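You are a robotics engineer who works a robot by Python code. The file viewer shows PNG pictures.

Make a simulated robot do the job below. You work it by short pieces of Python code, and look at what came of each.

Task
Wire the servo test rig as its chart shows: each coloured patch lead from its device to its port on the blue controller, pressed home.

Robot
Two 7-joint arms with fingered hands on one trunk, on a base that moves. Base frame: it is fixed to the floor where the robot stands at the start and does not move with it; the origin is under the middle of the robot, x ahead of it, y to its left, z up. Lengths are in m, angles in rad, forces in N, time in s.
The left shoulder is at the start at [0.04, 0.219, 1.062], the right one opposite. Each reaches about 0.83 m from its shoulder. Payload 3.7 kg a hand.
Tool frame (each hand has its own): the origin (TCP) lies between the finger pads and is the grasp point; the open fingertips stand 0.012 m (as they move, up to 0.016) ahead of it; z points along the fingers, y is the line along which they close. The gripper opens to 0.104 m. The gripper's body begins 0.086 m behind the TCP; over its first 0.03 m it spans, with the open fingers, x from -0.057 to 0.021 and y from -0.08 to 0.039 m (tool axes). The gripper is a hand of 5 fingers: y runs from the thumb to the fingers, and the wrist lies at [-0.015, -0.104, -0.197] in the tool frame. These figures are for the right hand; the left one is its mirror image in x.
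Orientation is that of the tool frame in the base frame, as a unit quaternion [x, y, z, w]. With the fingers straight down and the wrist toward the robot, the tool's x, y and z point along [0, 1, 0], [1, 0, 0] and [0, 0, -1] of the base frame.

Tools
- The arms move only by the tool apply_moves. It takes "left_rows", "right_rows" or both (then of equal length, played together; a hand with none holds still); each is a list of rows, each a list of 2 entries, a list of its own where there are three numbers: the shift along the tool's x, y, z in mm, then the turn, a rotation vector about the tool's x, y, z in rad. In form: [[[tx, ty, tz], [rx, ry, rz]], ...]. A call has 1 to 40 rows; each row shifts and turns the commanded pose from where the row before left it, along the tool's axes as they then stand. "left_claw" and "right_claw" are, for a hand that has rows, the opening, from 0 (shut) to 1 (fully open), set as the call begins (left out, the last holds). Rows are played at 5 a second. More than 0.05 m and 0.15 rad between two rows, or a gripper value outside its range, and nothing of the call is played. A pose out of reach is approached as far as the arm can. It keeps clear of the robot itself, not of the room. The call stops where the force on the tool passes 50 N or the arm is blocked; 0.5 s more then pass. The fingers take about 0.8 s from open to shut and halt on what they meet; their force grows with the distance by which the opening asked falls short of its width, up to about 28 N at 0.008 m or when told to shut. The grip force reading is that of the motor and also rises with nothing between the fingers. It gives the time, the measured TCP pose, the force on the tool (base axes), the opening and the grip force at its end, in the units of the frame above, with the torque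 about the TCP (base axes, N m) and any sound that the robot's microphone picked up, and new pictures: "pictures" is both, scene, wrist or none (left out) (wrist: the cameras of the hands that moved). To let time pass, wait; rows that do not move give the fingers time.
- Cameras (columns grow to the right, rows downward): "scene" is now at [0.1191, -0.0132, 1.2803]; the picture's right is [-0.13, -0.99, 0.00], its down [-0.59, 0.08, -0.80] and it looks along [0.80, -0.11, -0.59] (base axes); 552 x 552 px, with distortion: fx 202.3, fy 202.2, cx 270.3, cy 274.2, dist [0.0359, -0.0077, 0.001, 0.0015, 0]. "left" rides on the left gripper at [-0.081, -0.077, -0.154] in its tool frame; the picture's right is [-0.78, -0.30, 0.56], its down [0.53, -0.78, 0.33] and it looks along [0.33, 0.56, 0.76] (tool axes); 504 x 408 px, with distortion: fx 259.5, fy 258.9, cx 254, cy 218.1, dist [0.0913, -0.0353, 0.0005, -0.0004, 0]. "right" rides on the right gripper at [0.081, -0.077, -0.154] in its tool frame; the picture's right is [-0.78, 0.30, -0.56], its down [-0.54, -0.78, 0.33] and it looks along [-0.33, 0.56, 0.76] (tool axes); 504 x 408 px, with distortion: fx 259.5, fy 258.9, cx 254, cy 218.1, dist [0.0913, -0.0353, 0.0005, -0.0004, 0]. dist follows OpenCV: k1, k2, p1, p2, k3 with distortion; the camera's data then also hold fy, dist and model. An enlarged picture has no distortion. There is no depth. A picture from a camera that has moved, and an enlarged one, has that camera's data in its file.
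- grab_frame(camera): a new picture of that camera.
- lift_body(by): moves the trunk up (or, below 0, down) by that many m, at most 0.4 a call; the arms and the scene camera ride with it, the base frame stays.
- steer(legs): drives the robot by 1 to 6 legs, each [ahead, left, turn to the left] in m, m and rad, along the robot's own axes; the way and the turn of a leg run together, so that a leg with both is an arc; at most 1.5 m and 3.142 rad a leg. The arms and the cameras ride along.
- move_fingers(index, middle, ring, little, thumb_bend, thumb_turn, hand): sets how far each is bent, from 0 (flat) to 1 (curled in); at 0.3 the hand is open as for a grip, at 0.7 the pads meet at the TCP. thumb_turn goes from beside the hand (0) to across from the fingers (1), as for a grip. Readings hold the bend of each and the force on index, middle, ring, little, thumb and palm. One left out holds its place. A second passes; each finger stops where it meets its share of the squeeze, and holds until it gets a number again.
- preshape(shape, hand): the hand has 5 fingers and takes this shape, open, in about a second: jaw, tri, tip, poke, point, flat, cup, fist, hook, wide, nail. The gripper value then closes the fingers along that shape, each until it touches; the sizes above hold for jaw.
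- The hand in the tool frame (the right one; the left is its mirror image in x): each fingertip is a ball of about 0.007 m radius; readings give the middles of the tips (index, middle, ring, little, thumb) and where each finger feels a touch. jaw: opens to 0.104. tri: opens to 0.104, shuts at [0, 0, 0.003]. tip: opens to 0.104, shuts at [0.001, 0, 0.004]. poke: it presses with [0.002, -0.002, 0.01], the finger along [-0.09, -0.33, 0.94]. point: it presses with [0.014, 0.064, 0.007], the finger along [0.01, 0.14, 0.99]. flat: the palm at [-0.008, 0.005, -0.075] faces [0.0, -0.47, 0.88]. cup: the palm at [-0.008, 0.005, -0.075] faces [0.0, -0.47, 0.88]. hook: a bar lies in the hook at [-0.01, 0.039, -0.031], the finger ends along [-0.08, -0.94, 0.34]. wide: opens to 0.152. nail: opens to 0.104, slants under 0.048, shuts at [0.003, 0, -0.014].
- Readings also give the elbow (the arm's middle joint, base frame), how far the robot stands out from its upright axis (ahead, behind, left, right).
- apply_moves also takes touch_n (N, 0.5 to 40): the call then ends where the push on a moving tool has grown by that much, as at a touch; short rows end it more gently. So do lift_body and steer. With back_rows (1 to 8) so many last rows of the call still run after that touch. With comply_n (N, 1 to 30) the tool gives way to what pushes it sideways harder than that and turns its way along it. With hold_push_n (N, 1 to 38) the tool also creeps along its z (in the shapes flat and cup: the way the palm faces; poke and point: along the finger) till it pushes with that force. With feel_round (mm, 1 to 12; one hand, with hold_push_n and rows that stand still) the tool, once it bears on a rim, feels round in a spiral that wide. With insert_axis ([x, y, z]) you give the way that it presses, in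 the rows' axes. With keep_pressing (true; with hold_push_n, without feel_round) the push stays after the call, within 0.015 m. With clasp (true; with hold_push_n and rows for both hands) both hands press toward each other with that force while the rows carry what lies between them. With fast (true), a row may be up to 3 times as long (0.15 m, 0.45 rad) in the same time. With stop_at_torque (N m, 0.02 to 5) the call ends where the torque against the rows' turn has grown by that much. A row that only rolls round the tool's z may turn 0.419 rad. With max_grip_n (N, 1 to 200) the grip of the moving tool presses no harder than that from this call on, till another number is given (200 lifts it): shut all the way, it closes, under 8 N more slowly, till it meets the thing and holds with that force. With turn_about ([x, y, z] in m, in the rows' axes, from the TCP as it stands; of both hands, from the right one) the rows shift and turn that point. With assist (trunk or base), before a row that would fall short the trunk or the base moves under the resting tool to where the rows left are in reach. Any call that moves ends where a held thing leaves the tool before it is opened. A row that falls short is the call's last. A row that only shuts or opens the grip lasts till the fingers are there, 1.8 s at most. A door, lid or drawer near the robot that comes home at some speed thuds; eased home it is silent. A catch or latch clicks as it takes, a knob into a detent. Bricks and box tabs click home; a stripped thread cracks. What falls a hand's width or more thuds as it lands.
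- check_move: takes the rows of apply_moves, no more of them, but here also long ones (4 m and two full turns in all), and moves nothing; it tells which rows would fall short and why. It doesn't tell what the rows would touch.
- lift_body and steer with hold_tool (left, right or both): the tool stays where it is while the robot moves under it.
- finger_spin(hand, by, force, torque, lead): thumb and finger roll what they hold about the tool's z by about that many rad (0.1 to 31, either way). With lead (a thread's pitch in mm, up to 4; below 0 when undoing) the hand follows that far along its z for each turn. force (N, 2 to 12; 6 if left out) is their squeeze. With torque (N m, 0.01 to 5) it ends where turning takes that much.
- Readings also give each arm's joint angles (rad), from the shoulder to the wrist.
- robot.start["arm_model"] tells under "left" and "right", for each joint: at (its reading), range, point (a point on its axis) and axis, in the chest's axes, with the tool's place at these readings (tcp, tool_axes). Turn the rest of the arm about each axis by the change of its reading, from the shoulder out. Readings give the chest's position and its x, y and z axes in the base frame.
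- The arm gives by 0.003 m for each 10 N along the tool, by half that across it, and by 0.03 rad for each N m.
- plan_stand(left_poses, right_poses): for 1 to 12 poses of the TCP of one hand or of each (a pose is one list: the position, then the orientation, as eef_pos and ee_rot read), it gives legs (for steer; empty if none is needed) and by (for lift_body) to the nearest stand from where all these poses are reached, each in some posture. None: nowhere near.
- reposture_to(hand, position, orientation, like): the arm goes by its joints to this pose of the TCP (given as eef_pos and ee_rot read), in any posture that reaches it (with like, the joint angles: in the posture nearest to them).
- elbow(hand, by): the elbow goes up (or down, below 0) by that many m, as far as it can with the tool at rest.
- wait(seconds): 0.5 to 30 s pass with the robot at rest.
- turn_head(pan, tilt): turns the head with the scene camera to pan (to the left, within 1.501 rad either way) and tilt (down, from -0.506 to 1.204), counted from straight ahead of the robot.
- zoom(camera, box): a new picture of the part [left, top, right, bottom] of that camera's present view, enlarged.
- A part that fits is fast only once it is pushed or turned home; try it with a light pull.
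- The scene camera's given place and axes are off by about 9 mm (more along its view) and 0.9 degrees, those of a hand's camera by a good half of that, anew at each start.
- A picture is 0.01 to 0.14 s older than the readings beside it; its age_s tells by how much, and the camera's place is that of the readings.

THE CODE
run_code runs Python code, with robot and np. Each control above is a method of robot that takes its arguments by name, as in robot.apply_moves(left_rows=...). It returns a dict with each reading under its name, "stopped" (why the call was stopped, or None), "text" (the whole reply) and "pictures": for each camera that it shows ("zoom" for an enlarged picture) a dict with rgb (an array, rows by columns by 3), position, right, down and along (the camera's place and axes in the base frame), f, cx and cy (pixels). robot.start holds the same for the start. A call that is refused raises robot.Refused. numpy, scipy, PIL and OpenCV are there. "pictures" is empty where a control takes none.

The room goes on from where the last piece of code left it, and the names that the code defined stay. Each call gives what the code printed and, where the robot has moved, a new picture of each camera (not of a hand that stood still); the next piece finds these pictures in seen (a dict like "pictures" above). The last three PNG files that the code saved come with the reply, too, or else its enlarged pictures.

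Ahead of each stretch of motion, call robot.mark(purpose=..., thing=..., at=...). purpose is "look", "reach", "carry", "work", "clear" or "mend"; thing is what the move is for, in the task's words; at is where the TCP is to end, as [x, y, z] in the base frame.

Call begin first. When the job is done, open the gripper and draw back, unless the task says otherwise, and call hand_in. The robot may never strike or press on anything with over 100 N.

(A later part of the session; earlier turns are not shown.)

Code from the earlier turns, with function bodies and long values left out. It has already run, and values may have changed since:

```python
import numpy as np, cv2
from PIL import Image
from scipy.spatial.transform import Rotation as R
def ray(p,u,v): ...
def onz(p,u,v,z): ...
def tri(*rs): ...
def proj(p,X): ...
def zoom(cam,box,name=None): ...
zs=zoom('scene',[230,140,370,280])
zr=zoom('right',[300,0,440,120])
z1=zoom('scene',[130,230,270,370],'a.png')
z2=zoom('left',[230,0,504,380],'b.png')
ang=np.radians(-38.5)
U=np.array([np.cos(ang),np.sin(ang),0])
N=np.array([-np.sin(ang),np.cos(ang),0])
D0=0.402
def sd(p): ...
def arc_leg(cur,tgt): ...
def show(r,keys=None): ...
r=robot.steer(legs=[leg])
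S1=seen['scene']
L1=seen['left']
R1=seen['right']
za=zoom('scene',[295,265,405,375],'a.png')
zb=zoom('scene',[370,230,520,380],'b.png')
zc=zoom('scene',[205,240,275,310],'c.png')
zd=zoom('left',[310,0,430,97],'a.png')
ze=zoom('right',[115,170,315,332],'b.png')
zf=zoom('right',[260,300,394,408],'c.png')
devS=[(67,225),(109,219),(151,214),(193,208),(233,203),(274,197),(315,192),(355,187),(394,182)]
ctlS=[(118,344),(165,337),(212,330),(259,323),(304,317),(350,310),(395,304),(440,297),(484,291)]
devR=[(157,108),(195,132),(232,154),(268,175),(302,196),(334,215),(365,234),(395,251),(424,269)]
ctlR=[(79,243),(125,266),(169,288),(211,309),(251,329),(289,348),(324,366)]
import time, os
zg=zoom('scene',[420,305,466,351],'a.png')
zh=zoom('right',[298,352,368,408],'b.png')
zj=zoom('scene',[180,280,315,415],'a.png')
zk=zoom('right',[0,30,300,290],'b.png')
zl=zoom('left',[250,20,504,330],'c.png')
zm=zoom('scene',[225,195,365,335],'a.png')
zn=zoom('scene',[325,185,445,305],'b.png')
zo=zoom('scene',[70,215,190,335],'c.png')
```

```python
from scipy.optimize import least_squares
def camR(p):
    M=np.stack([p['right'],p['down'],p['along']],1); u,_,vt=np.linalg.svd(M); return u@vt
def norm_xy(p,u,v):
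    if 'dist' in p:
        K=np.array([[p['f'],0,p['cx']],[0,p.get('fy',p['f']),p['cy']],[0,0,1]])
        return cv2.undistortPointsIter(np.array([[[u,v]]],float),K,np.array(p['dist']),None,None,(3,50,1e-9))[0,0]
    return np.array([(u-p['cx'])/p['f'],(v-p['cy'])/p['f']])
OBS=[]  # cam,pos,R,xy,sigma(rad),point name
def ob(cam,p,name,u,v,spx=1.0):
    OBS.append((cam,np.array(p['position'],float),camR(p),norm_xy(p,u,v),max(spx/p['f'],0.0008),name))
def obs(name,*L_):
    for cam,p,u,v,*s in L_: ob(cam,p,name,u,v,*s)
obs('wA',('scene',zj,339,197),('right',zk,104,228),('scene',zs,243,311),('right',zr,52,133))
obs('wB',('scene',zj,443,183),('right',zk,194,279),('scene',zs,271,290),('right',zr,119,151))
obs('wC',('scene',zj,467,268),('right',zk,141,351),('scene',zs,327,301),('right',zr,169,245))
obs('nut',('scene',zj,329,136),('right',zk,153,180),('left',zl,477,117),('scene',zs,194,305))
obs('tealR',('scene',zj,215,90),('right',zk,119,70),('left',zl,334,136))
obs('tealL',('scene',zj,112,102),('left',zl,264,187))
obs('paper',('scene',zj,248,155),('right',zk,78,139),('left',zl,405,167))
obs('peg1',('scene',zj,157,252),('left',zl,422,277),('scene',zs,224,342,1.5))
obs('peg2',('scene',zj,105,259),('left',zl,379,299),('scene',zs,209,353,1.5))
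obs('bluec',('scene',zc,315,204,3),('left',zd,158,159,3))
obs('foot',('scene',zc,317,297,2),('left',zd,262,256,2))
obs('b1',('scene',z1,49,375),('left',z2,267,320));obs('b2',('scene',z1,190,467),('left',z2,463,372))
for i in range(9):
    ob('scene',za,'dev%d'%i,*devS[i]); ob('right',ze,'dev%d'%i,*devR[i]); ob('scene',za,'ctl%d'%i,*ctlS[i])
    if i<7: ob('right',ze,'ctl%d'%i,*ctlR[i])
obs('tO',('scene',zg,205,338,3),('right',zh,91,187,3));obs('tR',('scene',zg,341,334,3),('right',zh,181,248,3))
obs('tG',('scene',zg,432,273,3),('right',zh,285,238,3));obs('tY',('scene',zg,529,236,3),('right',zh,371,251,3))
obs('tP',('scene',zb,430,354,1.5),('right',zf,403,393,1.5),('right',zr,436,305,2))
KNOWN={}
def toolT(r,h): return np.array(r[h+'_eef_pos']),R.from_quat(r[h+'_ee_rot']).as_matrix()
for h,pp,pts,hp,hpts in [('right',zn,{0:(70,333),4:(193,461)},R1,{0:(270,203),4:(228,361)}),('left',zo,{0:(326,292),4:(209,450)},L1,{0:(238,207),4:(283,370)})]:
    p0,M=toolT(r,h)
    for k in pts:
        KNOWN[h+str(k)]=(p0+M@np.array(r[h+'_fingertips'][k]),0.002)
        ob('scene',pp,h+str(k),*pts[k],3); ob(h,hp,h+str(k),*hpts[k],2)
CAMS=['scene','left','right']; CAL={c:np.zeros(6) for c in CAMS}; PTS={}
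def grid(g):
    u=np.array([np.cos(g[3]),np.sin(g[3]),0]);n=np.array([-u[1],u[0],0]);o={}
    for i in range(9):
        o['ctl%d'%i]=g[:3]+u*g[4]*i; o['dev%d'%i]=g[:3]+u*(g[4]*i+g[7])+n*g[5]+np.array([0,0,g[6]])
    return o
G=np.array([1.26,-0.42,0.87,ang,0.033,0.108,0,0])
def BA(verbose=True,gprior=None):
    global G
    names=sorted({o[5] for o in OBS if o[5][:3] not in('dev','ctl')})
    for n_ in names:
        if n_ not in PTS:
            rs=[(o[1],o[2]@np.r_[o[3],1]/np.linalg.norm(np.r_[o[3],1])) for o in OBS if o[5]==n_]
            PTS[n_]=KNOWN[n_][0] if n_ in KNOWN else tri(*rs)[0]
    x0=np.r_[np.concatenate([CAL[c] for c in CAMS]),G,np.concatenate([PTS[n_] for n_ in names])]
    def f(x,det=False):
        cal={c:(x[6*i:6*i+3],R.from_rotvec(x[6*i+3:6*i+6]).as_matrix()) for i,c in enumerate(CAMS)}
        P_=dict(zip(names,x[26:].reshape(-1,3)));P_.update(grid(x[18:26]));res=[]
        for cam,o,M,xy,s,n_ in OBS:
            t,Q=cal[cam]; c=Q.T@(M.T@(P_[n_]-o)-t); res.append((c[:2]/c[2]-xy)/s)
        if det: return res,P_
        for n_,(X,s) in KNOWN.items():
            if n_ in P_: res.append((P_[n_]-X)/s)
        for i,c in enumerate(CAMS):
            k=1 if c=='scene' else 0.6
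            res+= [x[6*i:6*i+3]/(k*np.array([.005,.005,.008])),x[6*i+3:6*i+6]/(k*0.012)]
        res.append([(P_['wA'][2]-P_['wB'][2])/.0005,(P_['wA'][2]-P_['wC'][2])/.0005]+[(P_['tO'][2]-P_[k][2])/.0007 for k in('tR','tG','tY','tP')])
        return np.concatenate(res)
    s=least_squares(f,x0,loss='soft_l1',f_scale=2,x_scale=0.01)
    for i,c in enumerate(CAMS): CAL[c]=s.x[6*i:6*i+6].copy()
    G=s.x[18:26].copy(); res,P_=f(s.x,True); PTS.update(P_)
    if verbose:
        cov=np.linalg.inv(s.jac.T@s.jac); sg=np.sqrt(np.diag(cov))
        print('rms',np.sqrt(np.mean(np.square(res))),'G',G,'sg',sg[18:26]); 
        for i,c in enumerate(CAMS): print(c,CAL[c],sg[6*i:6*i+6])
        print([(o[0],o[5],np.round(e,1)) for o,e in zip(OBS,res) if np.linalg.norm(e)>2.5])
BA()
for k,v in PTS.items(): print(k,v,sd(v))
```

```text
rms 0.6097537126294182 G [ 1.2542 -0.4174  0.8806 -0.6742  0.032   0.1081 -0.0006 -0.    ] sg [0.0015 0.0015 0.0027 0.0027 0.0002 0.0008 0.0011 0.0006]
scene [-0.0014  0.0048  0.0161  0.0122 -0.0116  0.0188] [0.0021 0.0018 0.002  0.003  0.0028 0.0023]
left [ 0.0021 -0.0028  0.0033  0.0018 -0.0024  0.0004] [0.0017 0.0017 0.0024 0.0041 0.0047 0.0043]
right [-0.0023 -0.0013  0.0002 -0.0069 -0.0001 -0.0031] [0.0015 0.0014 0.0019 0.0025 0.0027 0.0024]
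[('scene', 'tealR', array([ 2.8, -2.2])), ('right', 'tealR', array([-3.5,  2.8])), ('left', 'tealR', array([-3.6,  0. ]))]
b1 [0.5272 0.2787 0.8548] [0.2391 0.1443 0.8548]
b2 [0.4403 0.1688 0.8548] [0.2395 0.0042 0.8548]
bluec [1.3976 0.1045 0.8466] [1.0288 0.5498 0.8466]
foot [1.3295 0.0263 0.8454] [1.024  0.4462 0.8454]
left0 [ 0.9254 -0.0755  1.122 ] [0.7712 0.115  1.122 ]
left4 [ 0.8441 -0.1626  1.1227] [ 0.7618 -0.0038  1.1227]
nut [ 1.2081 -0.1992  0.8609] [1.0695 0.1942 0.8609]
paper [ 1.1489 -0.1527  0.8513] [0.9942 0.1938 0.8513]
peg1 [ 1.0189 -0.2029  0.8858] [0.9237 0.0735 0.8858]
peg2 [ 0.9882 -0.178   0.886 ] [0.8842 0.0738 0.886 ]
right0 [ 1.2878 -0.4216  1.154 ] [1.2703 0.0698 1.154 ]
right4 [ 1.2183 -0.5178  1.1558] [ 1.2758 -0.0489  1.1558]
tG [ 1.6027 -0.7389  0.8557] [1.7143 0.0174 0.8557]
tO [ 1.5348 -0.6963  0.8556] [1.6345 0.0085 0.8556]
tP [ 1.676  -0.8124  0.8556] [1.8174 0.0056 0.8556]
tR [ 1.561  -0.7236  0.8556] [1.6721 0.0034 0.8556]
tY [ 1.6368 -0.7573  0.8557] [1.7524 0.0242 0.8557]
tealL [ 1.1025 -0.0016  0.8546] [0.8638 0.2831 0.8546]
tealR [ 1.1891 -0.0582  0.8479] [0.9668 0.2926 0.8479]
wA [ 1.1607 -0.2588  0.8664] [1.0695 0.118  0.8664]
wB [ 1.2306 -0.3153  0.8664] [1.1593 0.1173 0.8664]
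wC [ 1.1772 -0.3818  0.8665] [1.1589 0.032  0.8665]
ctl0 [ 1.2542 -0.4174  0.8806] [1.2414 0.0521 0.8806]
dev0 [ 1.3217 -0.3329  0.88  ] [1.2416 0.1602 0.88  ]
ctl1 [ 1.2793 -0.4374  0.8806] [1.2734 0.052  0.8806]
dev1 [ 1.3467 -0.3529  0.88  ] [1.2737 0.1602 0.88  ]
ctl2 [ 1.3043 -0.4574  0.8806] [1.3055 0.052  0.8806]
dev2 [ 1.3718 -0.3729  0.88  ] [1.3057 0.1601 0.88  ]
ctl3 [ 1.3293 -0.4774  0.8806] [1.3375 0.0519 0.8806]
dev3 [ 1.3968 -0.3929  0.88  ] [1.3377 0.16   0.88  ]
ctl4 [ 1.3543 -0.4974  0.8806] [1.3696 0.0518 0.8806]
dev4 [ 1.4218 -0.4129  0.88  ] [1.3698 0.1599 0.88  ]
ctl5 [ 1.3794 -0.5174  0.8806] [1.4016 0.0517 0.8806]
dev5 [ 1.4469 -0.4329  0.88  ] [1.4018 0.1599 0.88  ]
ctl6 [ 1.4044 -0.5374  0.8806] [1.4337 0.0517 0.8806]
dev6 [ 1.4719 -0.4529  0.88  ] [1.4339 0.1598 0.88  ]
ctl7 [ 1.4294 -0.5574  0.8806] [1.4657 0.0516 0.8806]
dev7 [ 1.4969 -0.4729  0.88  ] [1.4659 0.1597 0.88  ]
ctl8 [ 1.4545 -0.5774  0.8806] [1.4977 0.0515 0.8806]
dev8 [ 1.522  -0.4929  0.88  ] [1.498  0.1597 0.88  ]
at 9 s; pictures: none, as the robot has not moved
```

```python
def fix(cam,p):
    M=camR(p); q=dict(p); q['position']=np.array(p['position'])+M@CAL[cam][:3]
    M=M@R.from_rotvec(CAL[cam][3:]).as_matrix(); q['right'],q['down'],q['along']=M.T; return q
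def B(s,d,z): return s*U+(d+D0)*N+np.array([0,0,z])
def ortho(p,s0,s1,d0,d1,z,ppm=1000,step=0.05):
    W,H=int((s1-s0)*ppm),int((d1-d0)*ppm)
    ss,dd=np.meshgrid(s0+np.arange(W)/ppm,d1-np.arange(H)/ppm)
    X=ss.reshape(-1,1)*U+(dd.reshape(-1,1)+D0)*N+np.array([0,0,z])
    c=(X-p['position'])@np.stack([p['right'],p['down'],p['along']],1)
    x,y=c[:,0]/c[:,2],c[:,1]/c[:,2]
    if 'dist' in p:
        k1,k2,p1,p2,k3=p['dist'];r2=x*x+y*y;k=1+k1*r2+k2*r2*r2
        x,y=x*k+2*p1*x*y+p2*(r2+2*x*x),y*k+p1*(r2+2*y*y)+2*p2*x*y
    u=(x*p['f']+p['cx']).reshape(H,W).astype(np.float32);v=(y*p.get('fy',p['f'])+p['cy']).reshape(H,W).astype(np.float32)
    u[(c[:,2]<0).reshape(H,W)]=-10
    im=cv2.remap(np.ascontiguousarray(p['rgb']),u,v,cv2.INTER_CUBIC)
    if step:
        for s in np.arange(np.ceil(s0/step)*step,s1,step):
            x=int(round((s-s0)*ppm)); cv2.line(im,(x,H-8),(x,H),(255,255,0),1); cv2.putText(im,'%.2f'%s,(x-14,H-10),0,0.35,(255,255,0),1)
        for d in np.arange(np.ceil(d0/step)*step,d1,step):
            y=int(round((d1-d)*ppm)); cv2.line(im,(0,y),(8,y),(255,255,0),1); cv2.putText(im,'%.2f'%d,(10,y+4),0,0.35,(255,255,0),1)
    return im
def save(im,n): Image.fromarray(im).save(n)
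zp=zoom('scene',[355,225,525,395])
save(ortho(fix('scene',zp),1.45,1.95,-0.03,0.62,0.8556,1400),'a.png')
F=lambda p:fix('scene',p)
print('corner',sd(onz(F(zb),517,373,0.85)),sd(onz(F(zb),110,69,0.85)),sd(onz(F(zc),200,200,0.85)))
print('chart foot',sd(onz(F(zm),118,430,0.85)),sd(onz(F(zm),478,348,0.85)),'rover',sd(onz(F(zc),224,408,0.85)),sd(onz(F(zc),211,220,0.85)))
zc0=robot.start['pictures']['scene']
print('chart top',tri(ray(F(zm),64,133),ray(F(zs),41,97)),tri(ray(F(zm),441,78),ray(F(zs),163,61),ray(fix('right',R1),377,107)))
print(sd(tri(ray(F(zm),64,133),ray(F(zs),41,97))[0]),sd(tri(ray(F(zm),441,78),ray(F(zs),163,61),ray(fix('right',R1),377,107))[0]))
x,e=tri(ray(F(S1),223,222),ray(F(zc0),217,166));print('rover top',sd(x),e)
zq=zoom('scene',[340,330,552,552],'b.png')
```

```text
corner [ 1.8796 -0.0235  0.85  ] [1.8868 0.5598 0.85  ] [0.9537 0.5632 0.85  ]
chart foot [1.0522 0.2545 0.85  ] [1.4708 0.3143 0.85  ] rover [0.9677 0.3471 0.85  ] [0.9609 0.5378 0.85  ]
chart top (array([ 1.3044, -0.0159,  1.115 ]), [np.float64(7.732314869111277e-05), np.float64(7.732314869141827e-05)]) (array([ 1.6669, -0.2245,  1.1151]), [np.float64(0.001433589847048652), np.float64(0.0015356550071254698), np.float64(0.001044589671927467)])
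[1.0307 0.3976 1.115 ] [1.4443 0.4599 1.1151]
rover top [0.9593 0.4887 1.1139] [np.float64(0.0005897561728184191), np.float64(0.0005897561728182196)]
at 9 s; pictures: a.png, b.png
```

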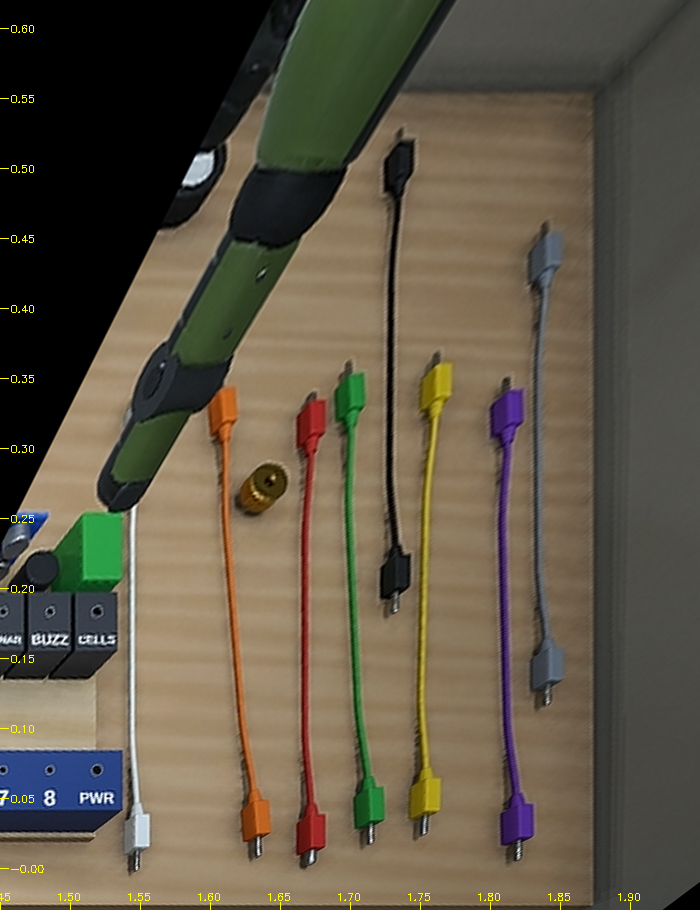

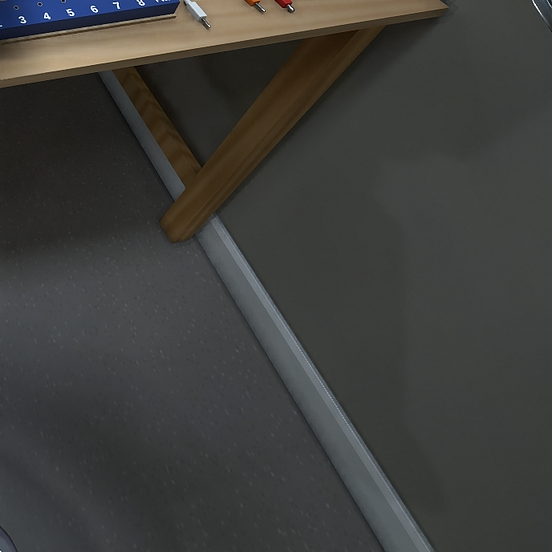

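```python
print('wall',[sd(onz(F(zq),*q,0)) for q in [(195,238),(385,550)]], 'leg',sd(onz(F(zq),175,240,0)))
robot.mark(purpose='reach',thing='patch lead plugs',at=list(r['right_eef_pos']))
r=robot.preshape(shape='tip',hand='right'); r=robot.preshape(shape='tip',hand='left'); print(r['text'])
zn2=zoom('scene',[325,185,445,305],'a.png')
zo2=zoom('scene',[70,215,190,335],'b.png')
```

```text
wall [array([ 1.8736, -0.0002,  0.    ]), array([ 1.8783, -0.4429,  0.    ])] leg [1.8259 0.0036 0.    ]
time: 10.6
left_eef_pos: [0.8834, -0.1167, 1.125]
left_ee_rot: [0.339, 0.941, -0.001, -0.001]
left_contact_force: [0.2, 0.5, 0.5]
left_torque: [-0.01, 0.01, -0.02]
left_opening: 0.0979
left_gripper_force: 0.0
left_shape: tip
left_bend: [0.31, 0.92, 0.94, 0.93, 0.3, 0.97]
left_finger forces: [0.0, 0.0, 0.0, 0.0, 0.0, 0.0]
left_fingertips: [[-0.0002, 0.0584, 0.0019], [0.0089, -0.0047, -0.0457], [0.0255, -0.0068, -0.0531], [0.0352, -0.009, -0.0575], [0.0, -0.0591, 0.0029]]
left_joint angles: [1.031, 0.656, -0.396, 1.859, 0.784, -1.909, 0.517]
left_elbow: [0.6084, -0.2263, 1.1065]
right_eef_pos: [1.2553, -0.4705, 1.1576]
right_ee_rot: [0.338, 0.941, -0.002, 0.0]
right_contact_force: [-0.3, -0.2, 0.3]
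right_torque: [-0.01, 0.02, -0.01]
right_opening: 0.0979
right_gripper_force: 0.1
right_shape: tip
right_bend: [0.31, 0.93, 0.95, 0.96, 0.3, 0.97]
right_finger forces: [0.0, 0.0, 0.0, 0.0, 0.0, 0.1]
right_fingertips: [[0.0006, 0.0586, 0.0022], [-0.0087, -0.0043, -0.0475], [-0.0246, -0.0064, -0.0549], [-0.0362, -0.0082, -0.0605], [0.0001, -0.0595, 0.002]]
right_joint angles: [1.396, 0.93, -0.867, 1.969, -1.993, 1.735, -2.307]
right_elbow: [1.2624, -0.8027, 1.1984]
trunk travel left (down, up): [-0.459, 0.012]
robot x, y, heading: [0.7507, -0.6898, 0.877]
stands out: [0.594, 0.298, 0.484, 0.542]
chest position: [0.7541, -0.6903, 1.222]
chest axes: [[0.6376, 0.7704, -0.0026], [-0.7704, 0.6376, 0.0002], [0.0018, 0.0019, 1.0]]
head pan, tilt: [-0.134, 0.635]
at 12 s; pictures: scene, right, a.png, b.png
```

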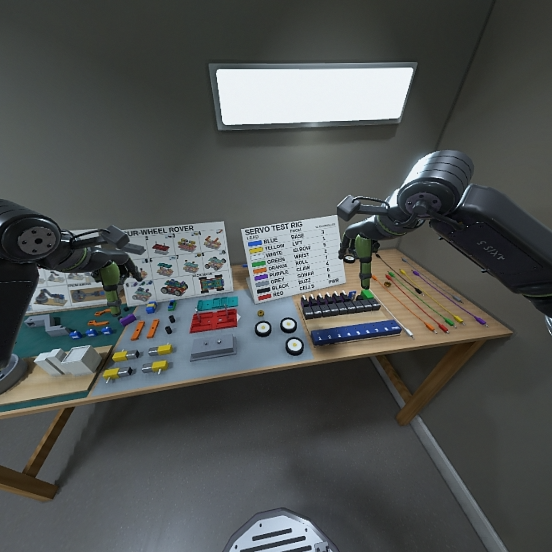

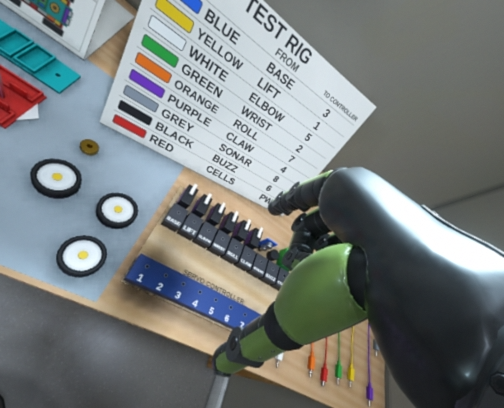

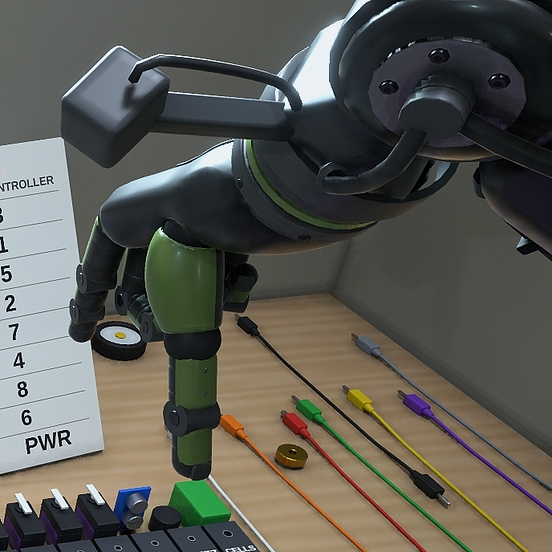

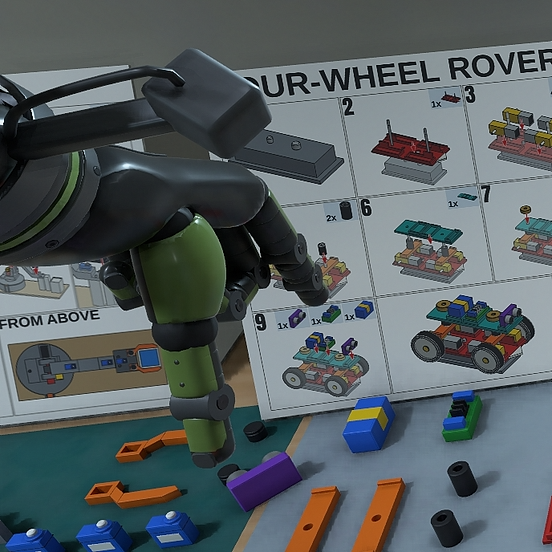

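```python
FL=lambda p:fix('left',p); FR=lambda p:fix('right',p)
zt=0.85
print('cable',[sd(onz(FL(zd),*q,0.853)) for q in [(158,160),(195,130),(250,88),(300,49),(358,2)]])
print('back edge',[sd(onz(FL(zd),*q,0.85)) for q in [(108,176),(200,93),(305,0)]])
print('support',sd(onz(FL(zd),432,112,0.854)),sd(onz(FL(zd),463,124,0.854)))
print('wheel',sd(onz(F(zn),121,335,0.866)))
save(ortho(FL(L1),0.9,1.3,0.3,0.65,0.853,2000),'a.png')
save(ortho(F(zs),0.9,1.6,0.2,0.65,0.853,1200),'b.png')
```

```text
cable [array([1.0257, 0.541 , 0.853 ]), array([1.0461, 0.5397, 0.853 ]), array([1.0746, 0.5362, 0.853 ]), array([1.0998, 0.5337, 0.853 ]), array([1.1286, 0.5319, 0.853 ])]
back edge [array([1.0071, 0.5624, 0.85  ]), array([1.0623, 0.5638, 0.85  ]), array([1.1209, 0.5642, 0.85  ])]
support [1.1037 0.4396 0.854 ] [1.1056 0.4217 0.854 ]
wheel [1.5718 0.4913 0.866 ]
at 12 s; pictures: a.png, b.png
```

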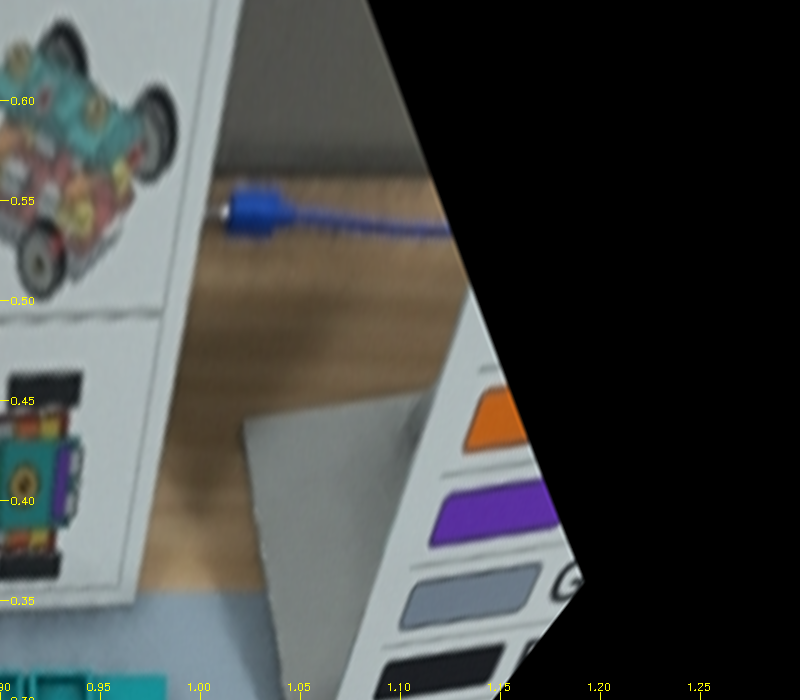

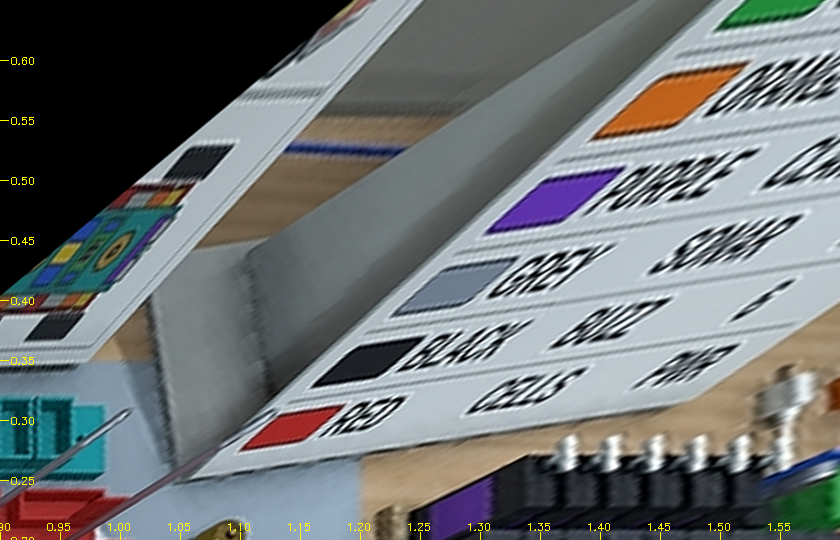

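```python
AM=robot.start['arm_model']
def rot(ax,a):
    K=np.array([[0,-ax[2],ax[1]],[ax[2],0,-ax[0]],[-ax[1],ax[0],0]]);return np.eye(3)+np.sin(a)*K+(1-np.cos(a))*K@K
ARM={}
for h in('left','right'):
    m=AM[h];ax=np.array(m['axis']);ax/=np.linalg.norm(ax,axis=1)[:,None]
    T=np.array(m['tool_axes']).T;u_,_,v_=np.linalg.svd(T)
    ARM[h]=dict(at=np.array(m['at']),ax=ax,pt=np.array(m['point']),tcp=np.array(m['tcp']),T=u_@v_,rng=np.array(m['range']))
def fk(h,q,ch):
    A=ARM[h];Rm=ch[1].copy();t=ch[0].copy();pts=[];axs=[]
    for i in range(7):
        p=Rm@A['pt'][i]+t;a=Rm@A['ax'][i];pts.append(p);axs.append(a)
        Q=rot(a,q[i]-A['at'][i]);Rm=Q@Rm;t=Q@(t-p)+p
    return Rm@A['tcp']+t,Rm@A['T'],np.array(pts),np.array(axs)
def chest(r): return np.array(r['chest position']),np.array(r['chest axes']).T
def chest_at(s,d,hd,z=1.222):
    return B(s,d,z),R.from_euler('z',hd).as_matrix()
for h in('left','right'):
    p,M,pts,axs=fk(h,r[h+'_joint angles'],chest(r));print(p-r[h+'_eef_pos'],R.from_matrix(M.T@toolT(r,h)[1]).as_rotvec(),pts[3]-r[h+'_elbow'])
def mir(h,v):
    v=np.array(v,float)
    if h=='left': v=v*np.array([-1,1,1])
    return v
def handS(h,g=0.0595):
    # spheres in the tool frame (centre, radius); g = half distance of the tip balls
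    o=[];k=(g-0.008)/0.0515
    def cap(a,b,ra,rb,n):
        for t in np.linspace(0,1,n): o.append(np.r_[mir(h,np.array(a)*(1-t)+np.array(b)*t),ra*(1-t)+rb*t])
    tb=[0,-0.05,-0.085];tm=[0,-0.036-0.024*k,-0.047-0.006*k]
    cap([0,-g,0.003],tm,0.007,0.011,6);cap(tm,tb,0.013,0.02,3)
    im=[0.004,0.022,-0.078];ip=[0.003,0.030+0.018*k,-0.04-0.004*k]
    cap([0,g,0.003],ip,0.007,0.009,6);cap(ip,im,0.009,0.012,3)
    for x,z in((-0.011,0),(-0.029,-0.006),(-0.046,-0.016)):
        cap([x,0.025,-0.08+z*0.5],[x,0.028,-0.045+z],0.011,0.01,3);cap([x*0.95,0.012,-0.037+z],[x*0.82,-0.005,-0.047+z*0.85],0.009,0.007,2)
    for x in(-0.002,-0.034):
        cap([x,0.005,-0.092],[x*0.6-0.006,-0.045,-0.122],0.021,0.028,3)
    cap([-0.015,-0.062,-0.141],[-0.015,-0.104,-0.197],0.044,0.046,3)
    o.append(np.r_[mir(h,[0.086,-0.085,-0.165]),0.032]);cap([0.06,-0.085,-0.168],[0.03,-0.085,-0.17],0.02,0.02,2)
    return np.array(o)
def armS(h,q,ch,g=0.0595):
    p,M,pts,axs=fk(h,q,ch);H=handS(h,g);o=[np.c_[H[:,:3]@M.T+p,H[:,3]]]
    for a,b,rr,n in((pts[1],pts[3],0.06,6),(pts[3],pts[5],0.052,7)):
        t=np.linspace(0,1,n)[:,None];o.append(np.c_[a*(1-t)+b*t,np.full(n,rr)])
    o.append(np.array([np.r_[pts[5]+axs[5]*k*0.03,0.045] for k in(-1,1)]))
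    return np.vstack(o)
def draw(p,Sp,col=(255,0,0),im=None):
    im=np.ascontiguousarray(p['rgb']).copy() if im is None else im
    th=np.linspace(0,2*np.pi,25)
    for s in Sp:
        v=s[:3]-p['position']
        if v@p['along']<0.03: continue
        v/=np.linalg.norm(v);a=np.cross(v,p['down']);a/=np.linalg.norm(a);b=np.cross(v,a)
        uv=proj(p,s[:3]+s[3]*(np.outer(np.cos(th),a)+np.outer(np.sin(th),b)))
        if np.abs(uv).max()<3000: cv2.polylines(im,[np.round(uv).astype(np.int32)],True,col,1)
    return im
zw=zoom('scene',[320,120,552,352])
im=draw(F(zw),armS('right',r['right_joint angles'],chest(r)));save(cv2.resize(im,None,fx=1.5,fy=1.5),'a.png')
zw=zoom('scene',[0,170,200,370])
im=draw(F(zw),armS('left',r['left_joint angles'],chest(r)));save(cv2.resize(im,None,fx=1.5,fy=1.5),'b.png')
```

```text
[-0.0008 -0.0026  0.0023] [0.0022 0.0008 0.0004] [0.0028 0.0011 0.0001]
[-0.0019 -0.0025  0.0022] [ 0.0025 -0.0023 -0.0006] [0.0017 0.0007 0.0016]
at 15 s; pictures: a.png, b.png
```

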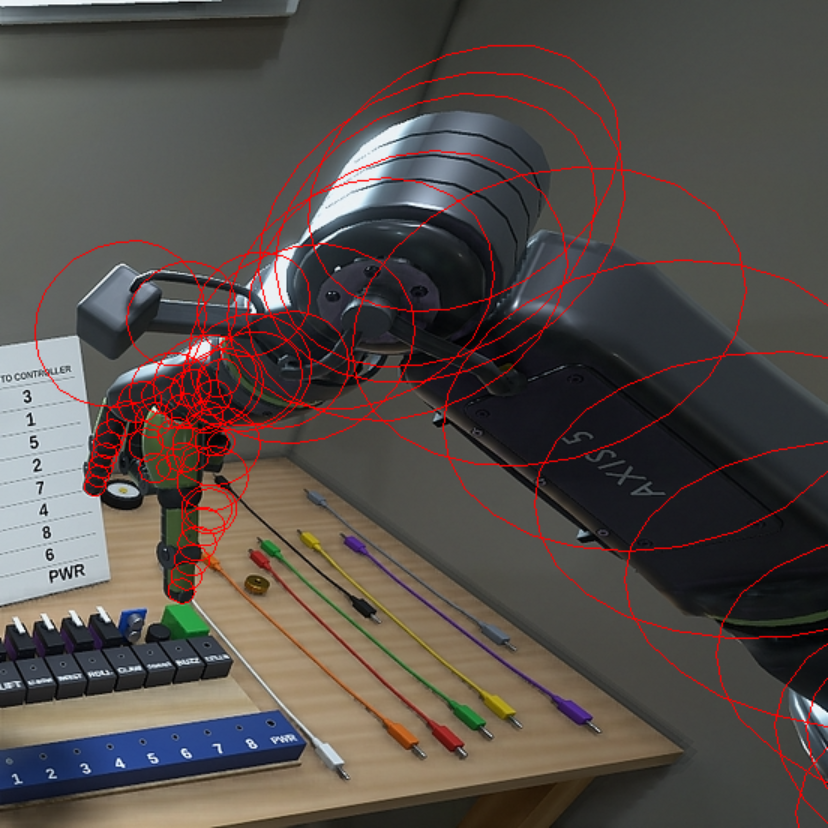

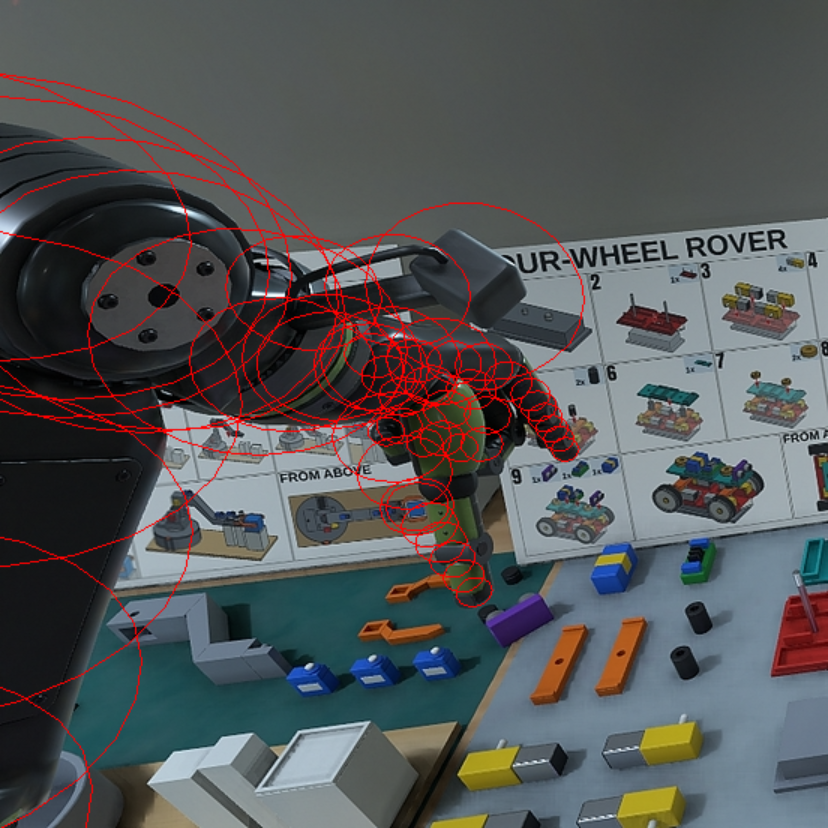

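```python
R2=seen['right'] if 'right' in seen else R1
p0,M=toolT(r,'right')
zx=zoom('right',[190,140,460,400],'a.png')
for n,a,b in [('tip',(193,463),(228,361)),('IP',(192,417),(247,346)),('ring',(192,345),(281,326)),('base',(180,236),(350,280)),('iDIP',(88,308),(297,196)),('iPIP',(95,272),(318,191))]:
    x,e=tri(ray(F(zn2),*a),ray(FR(R2),*b));print(n,M.T@(x-p0),np.round(e,4))
def onplane(o,d,p0,n): return o+d*((p0-o)@n)/(d@n)
for n,a in [('itip',(83,333)),('iDIP',(88,308)),('iPIP',(95,272)),('iMCP',(118,218))]:
    print(n,M.T@(onplane(*ray(F(zn2),*a),p0+M@[0.004,0,0],M[:,0])-p0))
```

```text
tip [-0.0017 -0.0603  0.0026] [0.0005 0.0005]
IP [ 0.0003 -0.0523 -0.0175] [0. 0.]
ring [ 0.0052 -0.0443 -0.0505] [0.0006 0.0006]
base [ 0.0174 -0.0342 -0.0978] [0.0008 0.0008]
iDIP [-0.0215  0.0929  0.0098] [0.0009 0.0009]
iPIP [-0.0167  0.0799 -0.0219] [0.0035 0.0035]
itip [ 0.004   0.0488 -0.0018]
iDIP [ 0.004   0.049  -0.0172]
iPIP [ 0.004   0.0495 -0.0383]
iMCP [ 0.004   0.0385 -0.0733]
at 17 s; pictures: a.png
```

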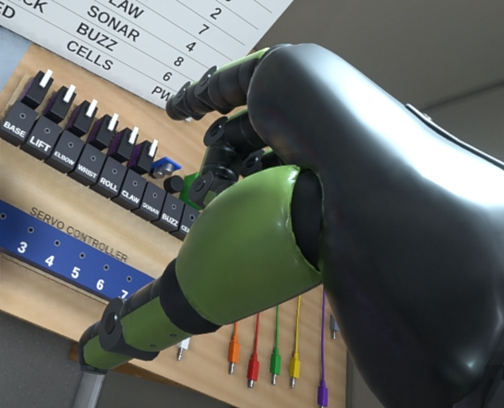

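```python
C0=B(1.0522,0.2545,0);E1=(0.4186*U+0.0598*N);E1/=np.linalg.norm(E1);E2=np.cross([0,0,1],E1)
zc0z=dict(zs)
for q in [(68,277),(80,192)]:
    x=onplane(*ray(F(zs),*q),C0+0.077*E1,E1);print((x-C0)@E2,x[2])
def handS(h,g=0.0595):
    o=[];k=(g-0.008)/0.0515
    def cap(a,b,ra,rb,n):
        for t in np.linspace(0,1,n): o.append(np.r_[mir(h,np.array(a)*(1-t)+np.array(b)*t),ra*(1-t)+rb*t])
    tb=[0.004,-0.027,-0.09];tm=[0,-0.028-0.016*k,-0.046-0.004*k];ti=[0,-0.021-0.031*k,-0.015-0.003*k]
    cap([0,-g,0.003],ti,0.007,0.0095,4);cap(ti,tm,0.0095,0.011,4);cap(tm,tb,0.012,0.018,4)
    im=[0.004,0.030,-0.080];ip=[0.003,0.030+0.026*k,-0.036-0.002*k]
    cap([0,g,0.003],ip,0.007,0.009,7);cap(ip,im,0.009,0.012,4)
    for x,z in((-0.011,0),(-0.029,-0.006),(-0.046,-0.016)):
        cap([x,0.028,-0.08+z*0.5],[x,0.022,-0.04+z],0.011,0.009,3);cap([x*0.95,0.006,-0.037+z],[x*0.82,-0.005,-0.047+z*0.85],0.008,0.007,2)
    for x in(0.002,-0.036):
        cap([x,0.008,-0.095],[x*0.6-0.006,-0.04,-0.125],0.019,0.026,3)
    cap([-0.015,-0.062,-0.141],[-0.015,-0.104,-0.197],0.036,0.04,3)
    o.append(np.r_[mir(h,[0.083,-0.08,-0.158]),0.024]);cap([0.06,-0.08,-0.162],[0.03,-0.08,-0.165],0.014,0.014,2)
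    return np.array(o)
from functools import lru_cache
handS=lru_cache(None)(handS)
def armS(h,q,ch,g=0.0595):
    p,M,pts,axs=fk(h,q,ch);H=handS(h,g);o=[np.c_[H[:,:3]@M.T+p,H[:,3]]]
    for a,b,ra,rb,n in((pts[1],pts[3],0.058,0.055,6),(pts[3],pts[5],0.052,0.042,8)):
        t=np.linspace(0,1,n)[:,None];o.append(np.c_[a*(1-t)+b*t,ra*(1-t)+rb*t])
    o.append(np.array([np.r_[pts[5]+axs[5]*k*0.025,0.038] for k in(-1,1)]))
    return np.vstack(o)
def sdbox(X,lo,hi):
    q=np.maximum(np.array(lo)-X,X-np.array(hi));return np.linalg.norm(np.maximum(q,0),axis=1)+np.minimum(q.max(1),0)
CA=np.arctan2(0.145,0.265)
def env(X):
    Y=np.c_[X@U,X@N-D0,X[:,2]];Cc=np.c_[(X-C0)@E1,(X-C0)@E2,X[:,2]-0.85]
    Bd=np.c_[Cc[:,0],Cc[:,1]*np.sin(CA)+Cc[:,2]*np.cos(CA),Cc[:,1]*np.cos(CA)-Cc[:,2]*np.sin(CA)]
    sup=np.maximum(np.maximum(sdbox(Cc,[0.075,0,0],[0.348,0.18,0.235]),-Bd[:,2]),(Cc[:,1]-0.18+0.22*Cc[:,2])*0.976)
    return dict(table=sdbox(Y,[-1,-0.022,0.825],[1.88,0.563,0.85]),back=0.578-Y[:,1],wall=1.893-Y[:,0],
      board=sdbox(Bd,[0,0,0],[0.423,0.303,0.007]),sup=sup,foot=sdbox(Cc,[0,0,0],[0.423,0.187,0.004]),
      wheel=sdbox(Y,[1.54,0.46,0.85],[1.605,0.524,0.867]),ctl=sdbox(Y,[1.222,0.025,0.85],[1.517,0.068,0.8803]),
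      dev=sdbox(Y,[1.226,0.122,0.85],[1.514,0.175,0.8803]),servo=sdbox(Y,[1.226,0.175,0.85],[1.514,0.228,0.896]),
      rover=sdbox(Y,[0.5,0.34,0.85],[0.968,0.56,1.115]),parts=sdbox(Y,[0.5,0.03,0.85],[1.0,0.3,0.925]))
def clear(Sp,skip=()):
    E=env(Sp[:,:3]);return {k:(round(float((v-Sp[:,3]).min()),4),int((v-Sp[:,3]).argmin())) for k,v in E.items() if k not in skip and (v-Sp[:,3]).min()<0.05}
def ik(h,p,M,ch,q0,it=60,w0=0.0):
    q=np.array(q0,float);A=ARM[h]
    for _ in range(it):
        pp,MM,pts,axs=fk(h,q,ch);e=np.r_[p-pp,0.3*R.from_matrix(M@MM.T).as_rotvec()]
        if np.linalg.norm(e)<2e-5: break
        J=np.r_[np.cross(axs,pp-pts).T,0.3*axs.T]
        dq=J.T@np.linalg.solve(J@J.T+1e-4*np.eye(6),e);dq*=min(1,0.3/np.abs(dq).max())
        q=np.clip(q+dq,A['rng'][:,0]+0.02,A['rng'][:,1]-0.02)
    return q,np.linalg.norm(e)
Z=np.array([0,0,1.])
def Rz(a): return rot(Z,a)
def frame(y,z):
    y=np.array(y)/np.linalg.norm(y);z=np.array(z)-y*(y@z);z/=np.linalg.norm(z);return np.c_[np.cross(y,z),y,z]
# blue pick: scan tilt, yaw and roll of the right hand
PB=B(1.315,0.528,0.8575)
for beta in(25,35,42,48):
  for yaw in(0,10,20,30):
    for roll in(0,10):
        M=frame(N,-Z*np.cos(np.radians(beta))-U*np.sin(np.radians(beta)))
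        M=Rz(np.radians(yaw))@rot(U,np.radians(-roll))@M
        H=handS('right',0.02);Sp=np.c_[(H[:,:3]-[0,0,0.003])@M.T+PB,H[:,3]]
        print(beta,yaw,roll,sd(M@[-0.015,-0.104,-0.2]+PB),clear(Sp,['foot','wheel']))
```

```text
0.1728976753556504 0.8539715924437683
0.14037739163247287 0.981980698747165
25 0 0 [1.4131 0.424  1.0324] {'table': (0.0005, 0), 'back': (0.0049, 18), 'board': (-0.0321, 46), 'sup': (-0.0202, 44)}
25 0 10 [1.4131 0.456  1.0478] {'table': (-0.003, 12), 'back': (-0.0049, 22), 'board': (-0.0118, 46), 'sup': (-0.0096, 45)}
25 10 0 [1.4297 0.4426 1.0324] {'table': (0.0005, 0), 'back': (-0.0025, 33), 'board': (-0.018, 46), 'sup': (-0.0095, 47)}
25 10 10 [1.4241 0.4741 1.0478] {'table': (-0.003, 12), 'back': (-0.0129, 33), 'board': (0.0026, 46), 'sup': (0.0009, 45)}
25 20 0 [1.4428 0.4638 1.0324] {'table': (0.0005, 0), 'back': (-0.0147, 33), 'board': (-0.0012, 46), 'sup': (-0.0091, 47)}
25 20 10 [1.4318 0.4939 1.0478] {'table': (-0.003, 12), 'back': (-0.0246, 33), 'board': (0.0188, 46), 'sup': (0.0147, 45)}
25 30 0 [1.452  0.487  1.0324] {'table': (0.0005, 0), 'back': (-0.0253, 33), 'board': (0.016, 47), 'sup': (-0.0063, 47)}
25 30 10 [1.436  0.5147 1.0478] {'table': (-0.003, 12), 'back': (-0.0344, 33), 'board': (0.0364, 46), 'sup': (0.0257, 47)}
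35 0 0 [1.442  0.424  1.0127] {'table': (0.0005, 0), 'back': (0.0049, 18), 'board': (-0.0263, 46), 'sup': (-0.0122, 47)}
35 0 10 [1.442  0.4525 1.0284] {'table': (-0.003, 12), 'back': (-0.0037, 22), 'board': (-0.009, 46), 'sup': (0.0028, 44)}
35 10 0 [1.4581 0.4476 1.0127] {'table': (0.0005, 0), 'back': (-0.0042, 33), 'board': (-0.0072, 46), 'sup': (-0.0088, 47)}
35 10 10 [1.4532 0.4757 1.0284] {'table': (-0.003, 12), 'back': (-0.012, 33), 'board': (0.01, 46), 'sup': (0.0133, 44)}
35 20 0 [1.4699 0.4737 1.0127] {'table': (0.0005, 0), 'back': (-0.0181, 33), 'board': (0.0176, 46), 'sup': (-0.0031, 47)}
35 20 10 [1.4602 0.5005 1.0284] {'table': (-0.003, 12), 'back': (-0.0255, 33), 'board': (0.0321, 46), 'sup': (0.0253, 44)}
35 30 0 [1.477  0.5014 1.0127] {'table': (0.0005, 0), 'back': (-0.0302, 33), 'board': (0.027, 47), 'sup': (0.0048, 47)}
35 30 10 [1.4627 0.5261 1.0284] {'table': (-0.003, 12), 'back': (-0.0371, 33), 'board': (0.048, 47), 'sup': (0.0298, 0)}
42 0 0 [1.46   0.424  0.9961] {'table': (0.0005, 0), 'back': (0.0049, 18), 'board': (-0.02, 46), 'sup': (-0.0161, 47)}
42 0 10 [1.46   0.4496 1.012 ] {'table': (-0.003, 12), 'back': (-0.0027, 22), 'board': (-0.0049, 46), 'sup': (0.014, 40)}
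42 10 0 [1.4758 0.4508 0.9961] {'table': (0.0005, 0), 'back': (-0.0051, 33), 'board': (0.0074, 46), 'sup': (-0.009, 47)}
42 10 10 [1.4714 0.476  1.012 ] {'table': (-0.003, 12), 'back': (-0.0112, 22), 'board': (0.0203, 46), 'sup': (0.024, 3)}
42 20 0 [1.4868 0.4799 0.9961] {'table': (0.0005, 0), 'back': (-0.0198, 33), 'board': (0.0259, 47), 'sup': (0.0004, 47)}
42 20 10 [1.478 0.504 1.012] {'table': (-0.003, 12), 'back': (-0.0254, 33), 'board': (0.046, 46), 'sup': (0.0267, 3)}
42 30 0 [1.4926 0.5104 0.9961] {'table': (0.0005, 0), 'back': (-0.0328, 33), 'board': (0.0361, 47), 'sup': (0.0118, 47)}
42 30 10 [1.4797 0.5326 1.012 ] {'table': (-0.003, 12), 'back': (-0.038, 33), 'sup': (0.0298, 0)}
48 0 0 [1.4737 0.424  0.9802] {'table': (0.0005, 0), 'back': (0.0049, 18), 'board': (-0.0087, 46), 'sup': (-0.0199, 47)}
48 0 10 [1.4737 0.4469 0.9964] {'table': (-0.003, 12), 'back': (-0.0017, 22), 'board': (0.0032, 46), 'sup': (0.0122, 47)}
48 10 0 [1.4893 0.4531 0.9802] {'table': (0.0005, 0), 'back': (-0.0057, 33), 'board': (0.0207, 47), 'sup': (-0.0065, 47)}
48 10 10 [1.4853 0.4757 0.9964] {'table': (-0.003, 12), 'back': (-0.0113, 22), 'board': (0.0314, 46), 'sup': (0.0226, 47)}
48 20 0 [1.4997 0.4845 0.9802] {'table': (0.0005, 0), 'back': (-0.021, 33), 'board': (0.0319, 47), 'sup': (0.006, 47)}
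48 20 10 [1.4918 0.506  0.9964] {'table': (-0.003, 12), 'back': (-0.0249, 33), 'sup': (0.0264, 3)}
48 30 0 [1.5044 0.5173 0.9802] {'table': (0.0005, 0), 'back': (-0.0345, 33), 'board': (0.0448, 47), 'sup': (0.0171, 47)}
48 30 10 [1.493  0.5371 0.9964] {'table': (-0.003, 12), 'back': (-0.0381, 33), 'sup': (0.0298, 0)}
at 17 s; pictures: none, as the robot has not moved
```

```python
HB=np.radians(51.5)
def swivel_family(h,p,M,ch,seeds=40,seed=0):
    rg=np.random.default_rng(seed);out=[]
    A=ARM[h]
    for _ in range(seeds):
        q0=np.r_[rg.uniform(0,2),rg.uniform(0,1.5),rg.uniform(-1.5,1.5),rg.uniform(0.4,2),rg.uniform(-2.5,2.5),rg.uniform(-1.8,1.8),rg.uniform(-2.8,2.8)]
        q,e=ik(h,p,M,ch,q0)
        if e<1e-4: out.append(q)
    return out
def margin(h,q): return np.minimum(q-ARM[h]['rng'][:,0],ARM[h]['rng'][:,1]-q).min()
def armclear(h,q,ch,g=0.02,n0=46):
    Sp=armS(h,q,ch,g)[n0:];E=env(Sp[:,:3]);return min((v-Sp[:,3]).min() for v in E.values())
def bluepose(beta,yaw,roll):
    M=frame(N,-Z*np.cos(np.radians(beta))-U*np.sin(np.radians(beta)));return Rz(np.radians(yaw))@rot(U,np.radians(-roll))@M
Mb=bluepose(47,8,10)
print(len(handS('right',0.02)))
t=time.time()
for s0,d0,hd,zc_ in [(1.45,-0.22,0,1.222),(1.45,-0.22,30,1.222),(1.45,-0.22,50,1.222),(1.45,-0.22,70,1.222),(1.5,-0.22,50,1.222),(1.5,-0.25,60,1.222),(1.5,-0.2,30,1.222),(1.5,-0.22,50,1.15),(1.4,-0.22,40,1.222)]:
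    ch=chest_at(s0,d0,HB+np.radians(hd),zc_)
    Q=swivel_family('right',PB-Mb@[0,0,0.003],Mb,ch,25)
    Q=sorted(Q,key=lambda q:-armclear('right',q,ch,n0=49))
    print(s0,d0,hd,zc_,len(Q))
    for q in Q[:2]: print('   ',np.round(q,2),round(armclear('right',q,ch,n0=49),3),round(margin('right',q),2),sd(fk('right',q,ch)[2][3]))
print(time.time()-t)
```

```text
50
1.45 -0.22 0 1.222 0
1.45 -0.22 30 1.222 13
    [ 1.12  0.42 -1.26  0.37  2.11 -0.6   0.13] 0.0 0.33 [1.5831 0.2133 1.1002]
    [ 1.19  0.43 -1.65  0.37  2.55 -0.55  0.04] 0.0 0.31 [1.582  0.2181 1.1126]
1.45 -0.22 50 1.222 20
    [ 1.04  1.13 -1.57  1.03  2.45 -0.27  0.25] 0.009 0.41 [1.64   0.2704 1.1455]
    [ 1.03  1.13 -1.56  1.03 -0.7   0.27 -2.88] 0.009 0.12 [1.6402 0.2702 1.1451]
1.45 -0.22 70 1.222 18
    [-0.8   1.3   0.29  1.23 -0.68  0.26 -2.98] 0.009 0.02 [1.6351 0.2725 1.1534]
    [-0.88  1.37  0.27  1.23  2.84 -0.22 -0.13] 0.008 0.02 [1.6268 0.2804 1.1704]
1.5 -0.22 50 1.222 19
    [ 1.25  1.   -1.91  0.95  2.75 -0.21  0.13] 0.011 0.11 [1.6419 0.2819 1.1581]
    [ 1.24  1.   -1.89  0.95 -0.43  0.21 -2.98] 0.011 0.02 [1.6428 0.2816 1.1569]
1.5 -0.25 60 1.222 20
    [ 0.72  1.19 -1.11  0.91  2.27 -0.35  0.33] 0.008 0.59 [1.6368 0.2557 1.127 ]
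    [ 1.04  1.21 -1.66  0.91  2.84 -0.28 -0.01] 0.008 0.02 [1.6241 0.2655 1.1548]
1.5 -0.2 30 1.222 16
    [ 1.14  0.39 -1.39  0.46  2.07 -0.49  0.32] 0.006 0.43 [1.6201 0.232  1.1017]
    [ 1.1   0.38 -1.2   0.47 -1.28  0.53 -2.79] 0.006 0.22 [1.6198 0.2283 1.0933]
1.5 -0.22 50 1.15 19
    [ 1.7   1.03 -2.39  1.14 -0.21  0.18 -2.98] 0.011 0.02 [1.6486 0.2878 1.1581]
    [ 1.68  1.04 -2.36  1.14  2.84 -0.18  0.23] 0.009 0.02 [1.6507 0.2876 1.1556]
1.4 -0.22 40 1.222 18
    [ 0.95  0.94 -1.25  0.88 -1.01  0.46 -2.84] 0.007 0.16 [1.6217 0.2364 1.1096]
    [ 0.87  0.91 -1.07  0.88  1.96 -0.51  0.36] 0.007 0.85 [1.6219 0.2306 1.096 ]
3.7277588844299316
at 17 s; pictures: none, as the robot has not moved
```

```python
from scipy.optimize import minimize
def pointS():
    a=handS('right',0.0595).copy();b=handS('right',0.008)
    a[:12]=b[:12];a[:4,:3]=np.linspace([0,0.0,-0.022],[0,-0.021,-0.028],4);a[4:8,:3]=np.linspace([0,-0.021,-0.028],b[7,:3],4)
    a[12:19,:3]=np.linspace([0.014,0.064,0.0],[0.009,0.056,-0.038],7);return a
HP=pointS();TIPP=HP[12,:3]
def cl_point(M,P,H=HP):
    Sp=np.c_[(H[:,:3]-TIPP)@M.T+P,H[:,3]];E=env(Sp[:,:3]);E['table'][12:17]=1;E['foot'][12:17]=1
    return Sp,min((v-Sp[:,3]).min() for v in E.values())
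best=[]
rg=np.random.default_rng(1)
for k in range(14):
    M0=bluepose(rg.uniform(20,60),rg.uniform(-10,50),rg.uniform(-10,40))
    f=lambda x:-cl_point(R.from_rotvec(x).as_matrix()@M0,B(1.32,0.528,0.869))[1]
    s_=minimize(f,np.zeros(3),method='Nelder-Mead',options=dict(initial_simplex=np.r_[np.zeros((1,3)),0.2*np.eye(3)],maxfev=250))
    M=R.from_rotvec(s_.x).as_matrix()@M0;best.append((s_.fun,M))
BM=np.c_[U,N,Z]
for f_,M in sorted(best,key=lambda a:a[0])[:6]:
    Sp,_=cl_point(M,B(1.32,0.528,0.869));print(round(-f_,4),'x',BM.T@M[:,0],'y',BM.T@M[:,1],'z',BM.T@M[:,2],'wrist',sd(Sp[46,:3]),clear(Sp,['table','foot']))
```

```text
0.0173 x [-0.8072  0.2794 -0.5199] y [ 0.5252  0.7419 -0.4167] z [ 0.2693 -0.6095 -0.7456] wrist [1.2021 0.5153 1.101 ] {'back': (0.0173, 22), 'board': (0.0462, 46), 'sup': (0.0173, 3)}
0.0165 x [-0.7635  0.1596 -0.6257] y [ 0.4921  0.7713 -0.4037] z [ 0.4182 -0.6161 -0.6675] wrist [1.1771 0.5152 1.0865] {'back': (0.0165, 22), 'sup': (0.0165, 3)}
0.0165 x [-0.7666  0.1333 -0.6282] y [ 0.4747  0.7764 -0.4145] z [ 0.4325 -0.6159 -0.6585] wrist [1.1773 0.515  1.0866] {'back': (0.0165, 22), 'sup': (0.0165, 3)}
0.0165 x [-0.7601  0.1328 -0.6361] y [ 0.4786  0.7765 -0.4098] z [ 0.4395 -0.616  -0.6538] wrist [1.1751 0.515  1.0851] {'back': (0.0165, 22), 'sup': (0.0165, 3)}
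0.0164 x [-0.7365  0.05   -0.6746] y [ 0.4429  0.7894 -0.425 ] z [ 0.5113 -0.6118 -0.6036] wrist [1.1662 0.5145 1.0789] {'back': (0.0164, 22), 'sup': (0.0164, 3)}
0.0108 x [-0.872   0.3729  0.3171] y [ 0.0546  0.7179 -0.694 ] z [-0.4864 -0.5879 -0.6464] wrist [1.4319 0.5124 1.1037] {'back': (0.0108, 47), 'board': (0.0108, 46), 'sup': (0.0108, 3)}
at 17 s; pictures: none, as the robot has not moved
```

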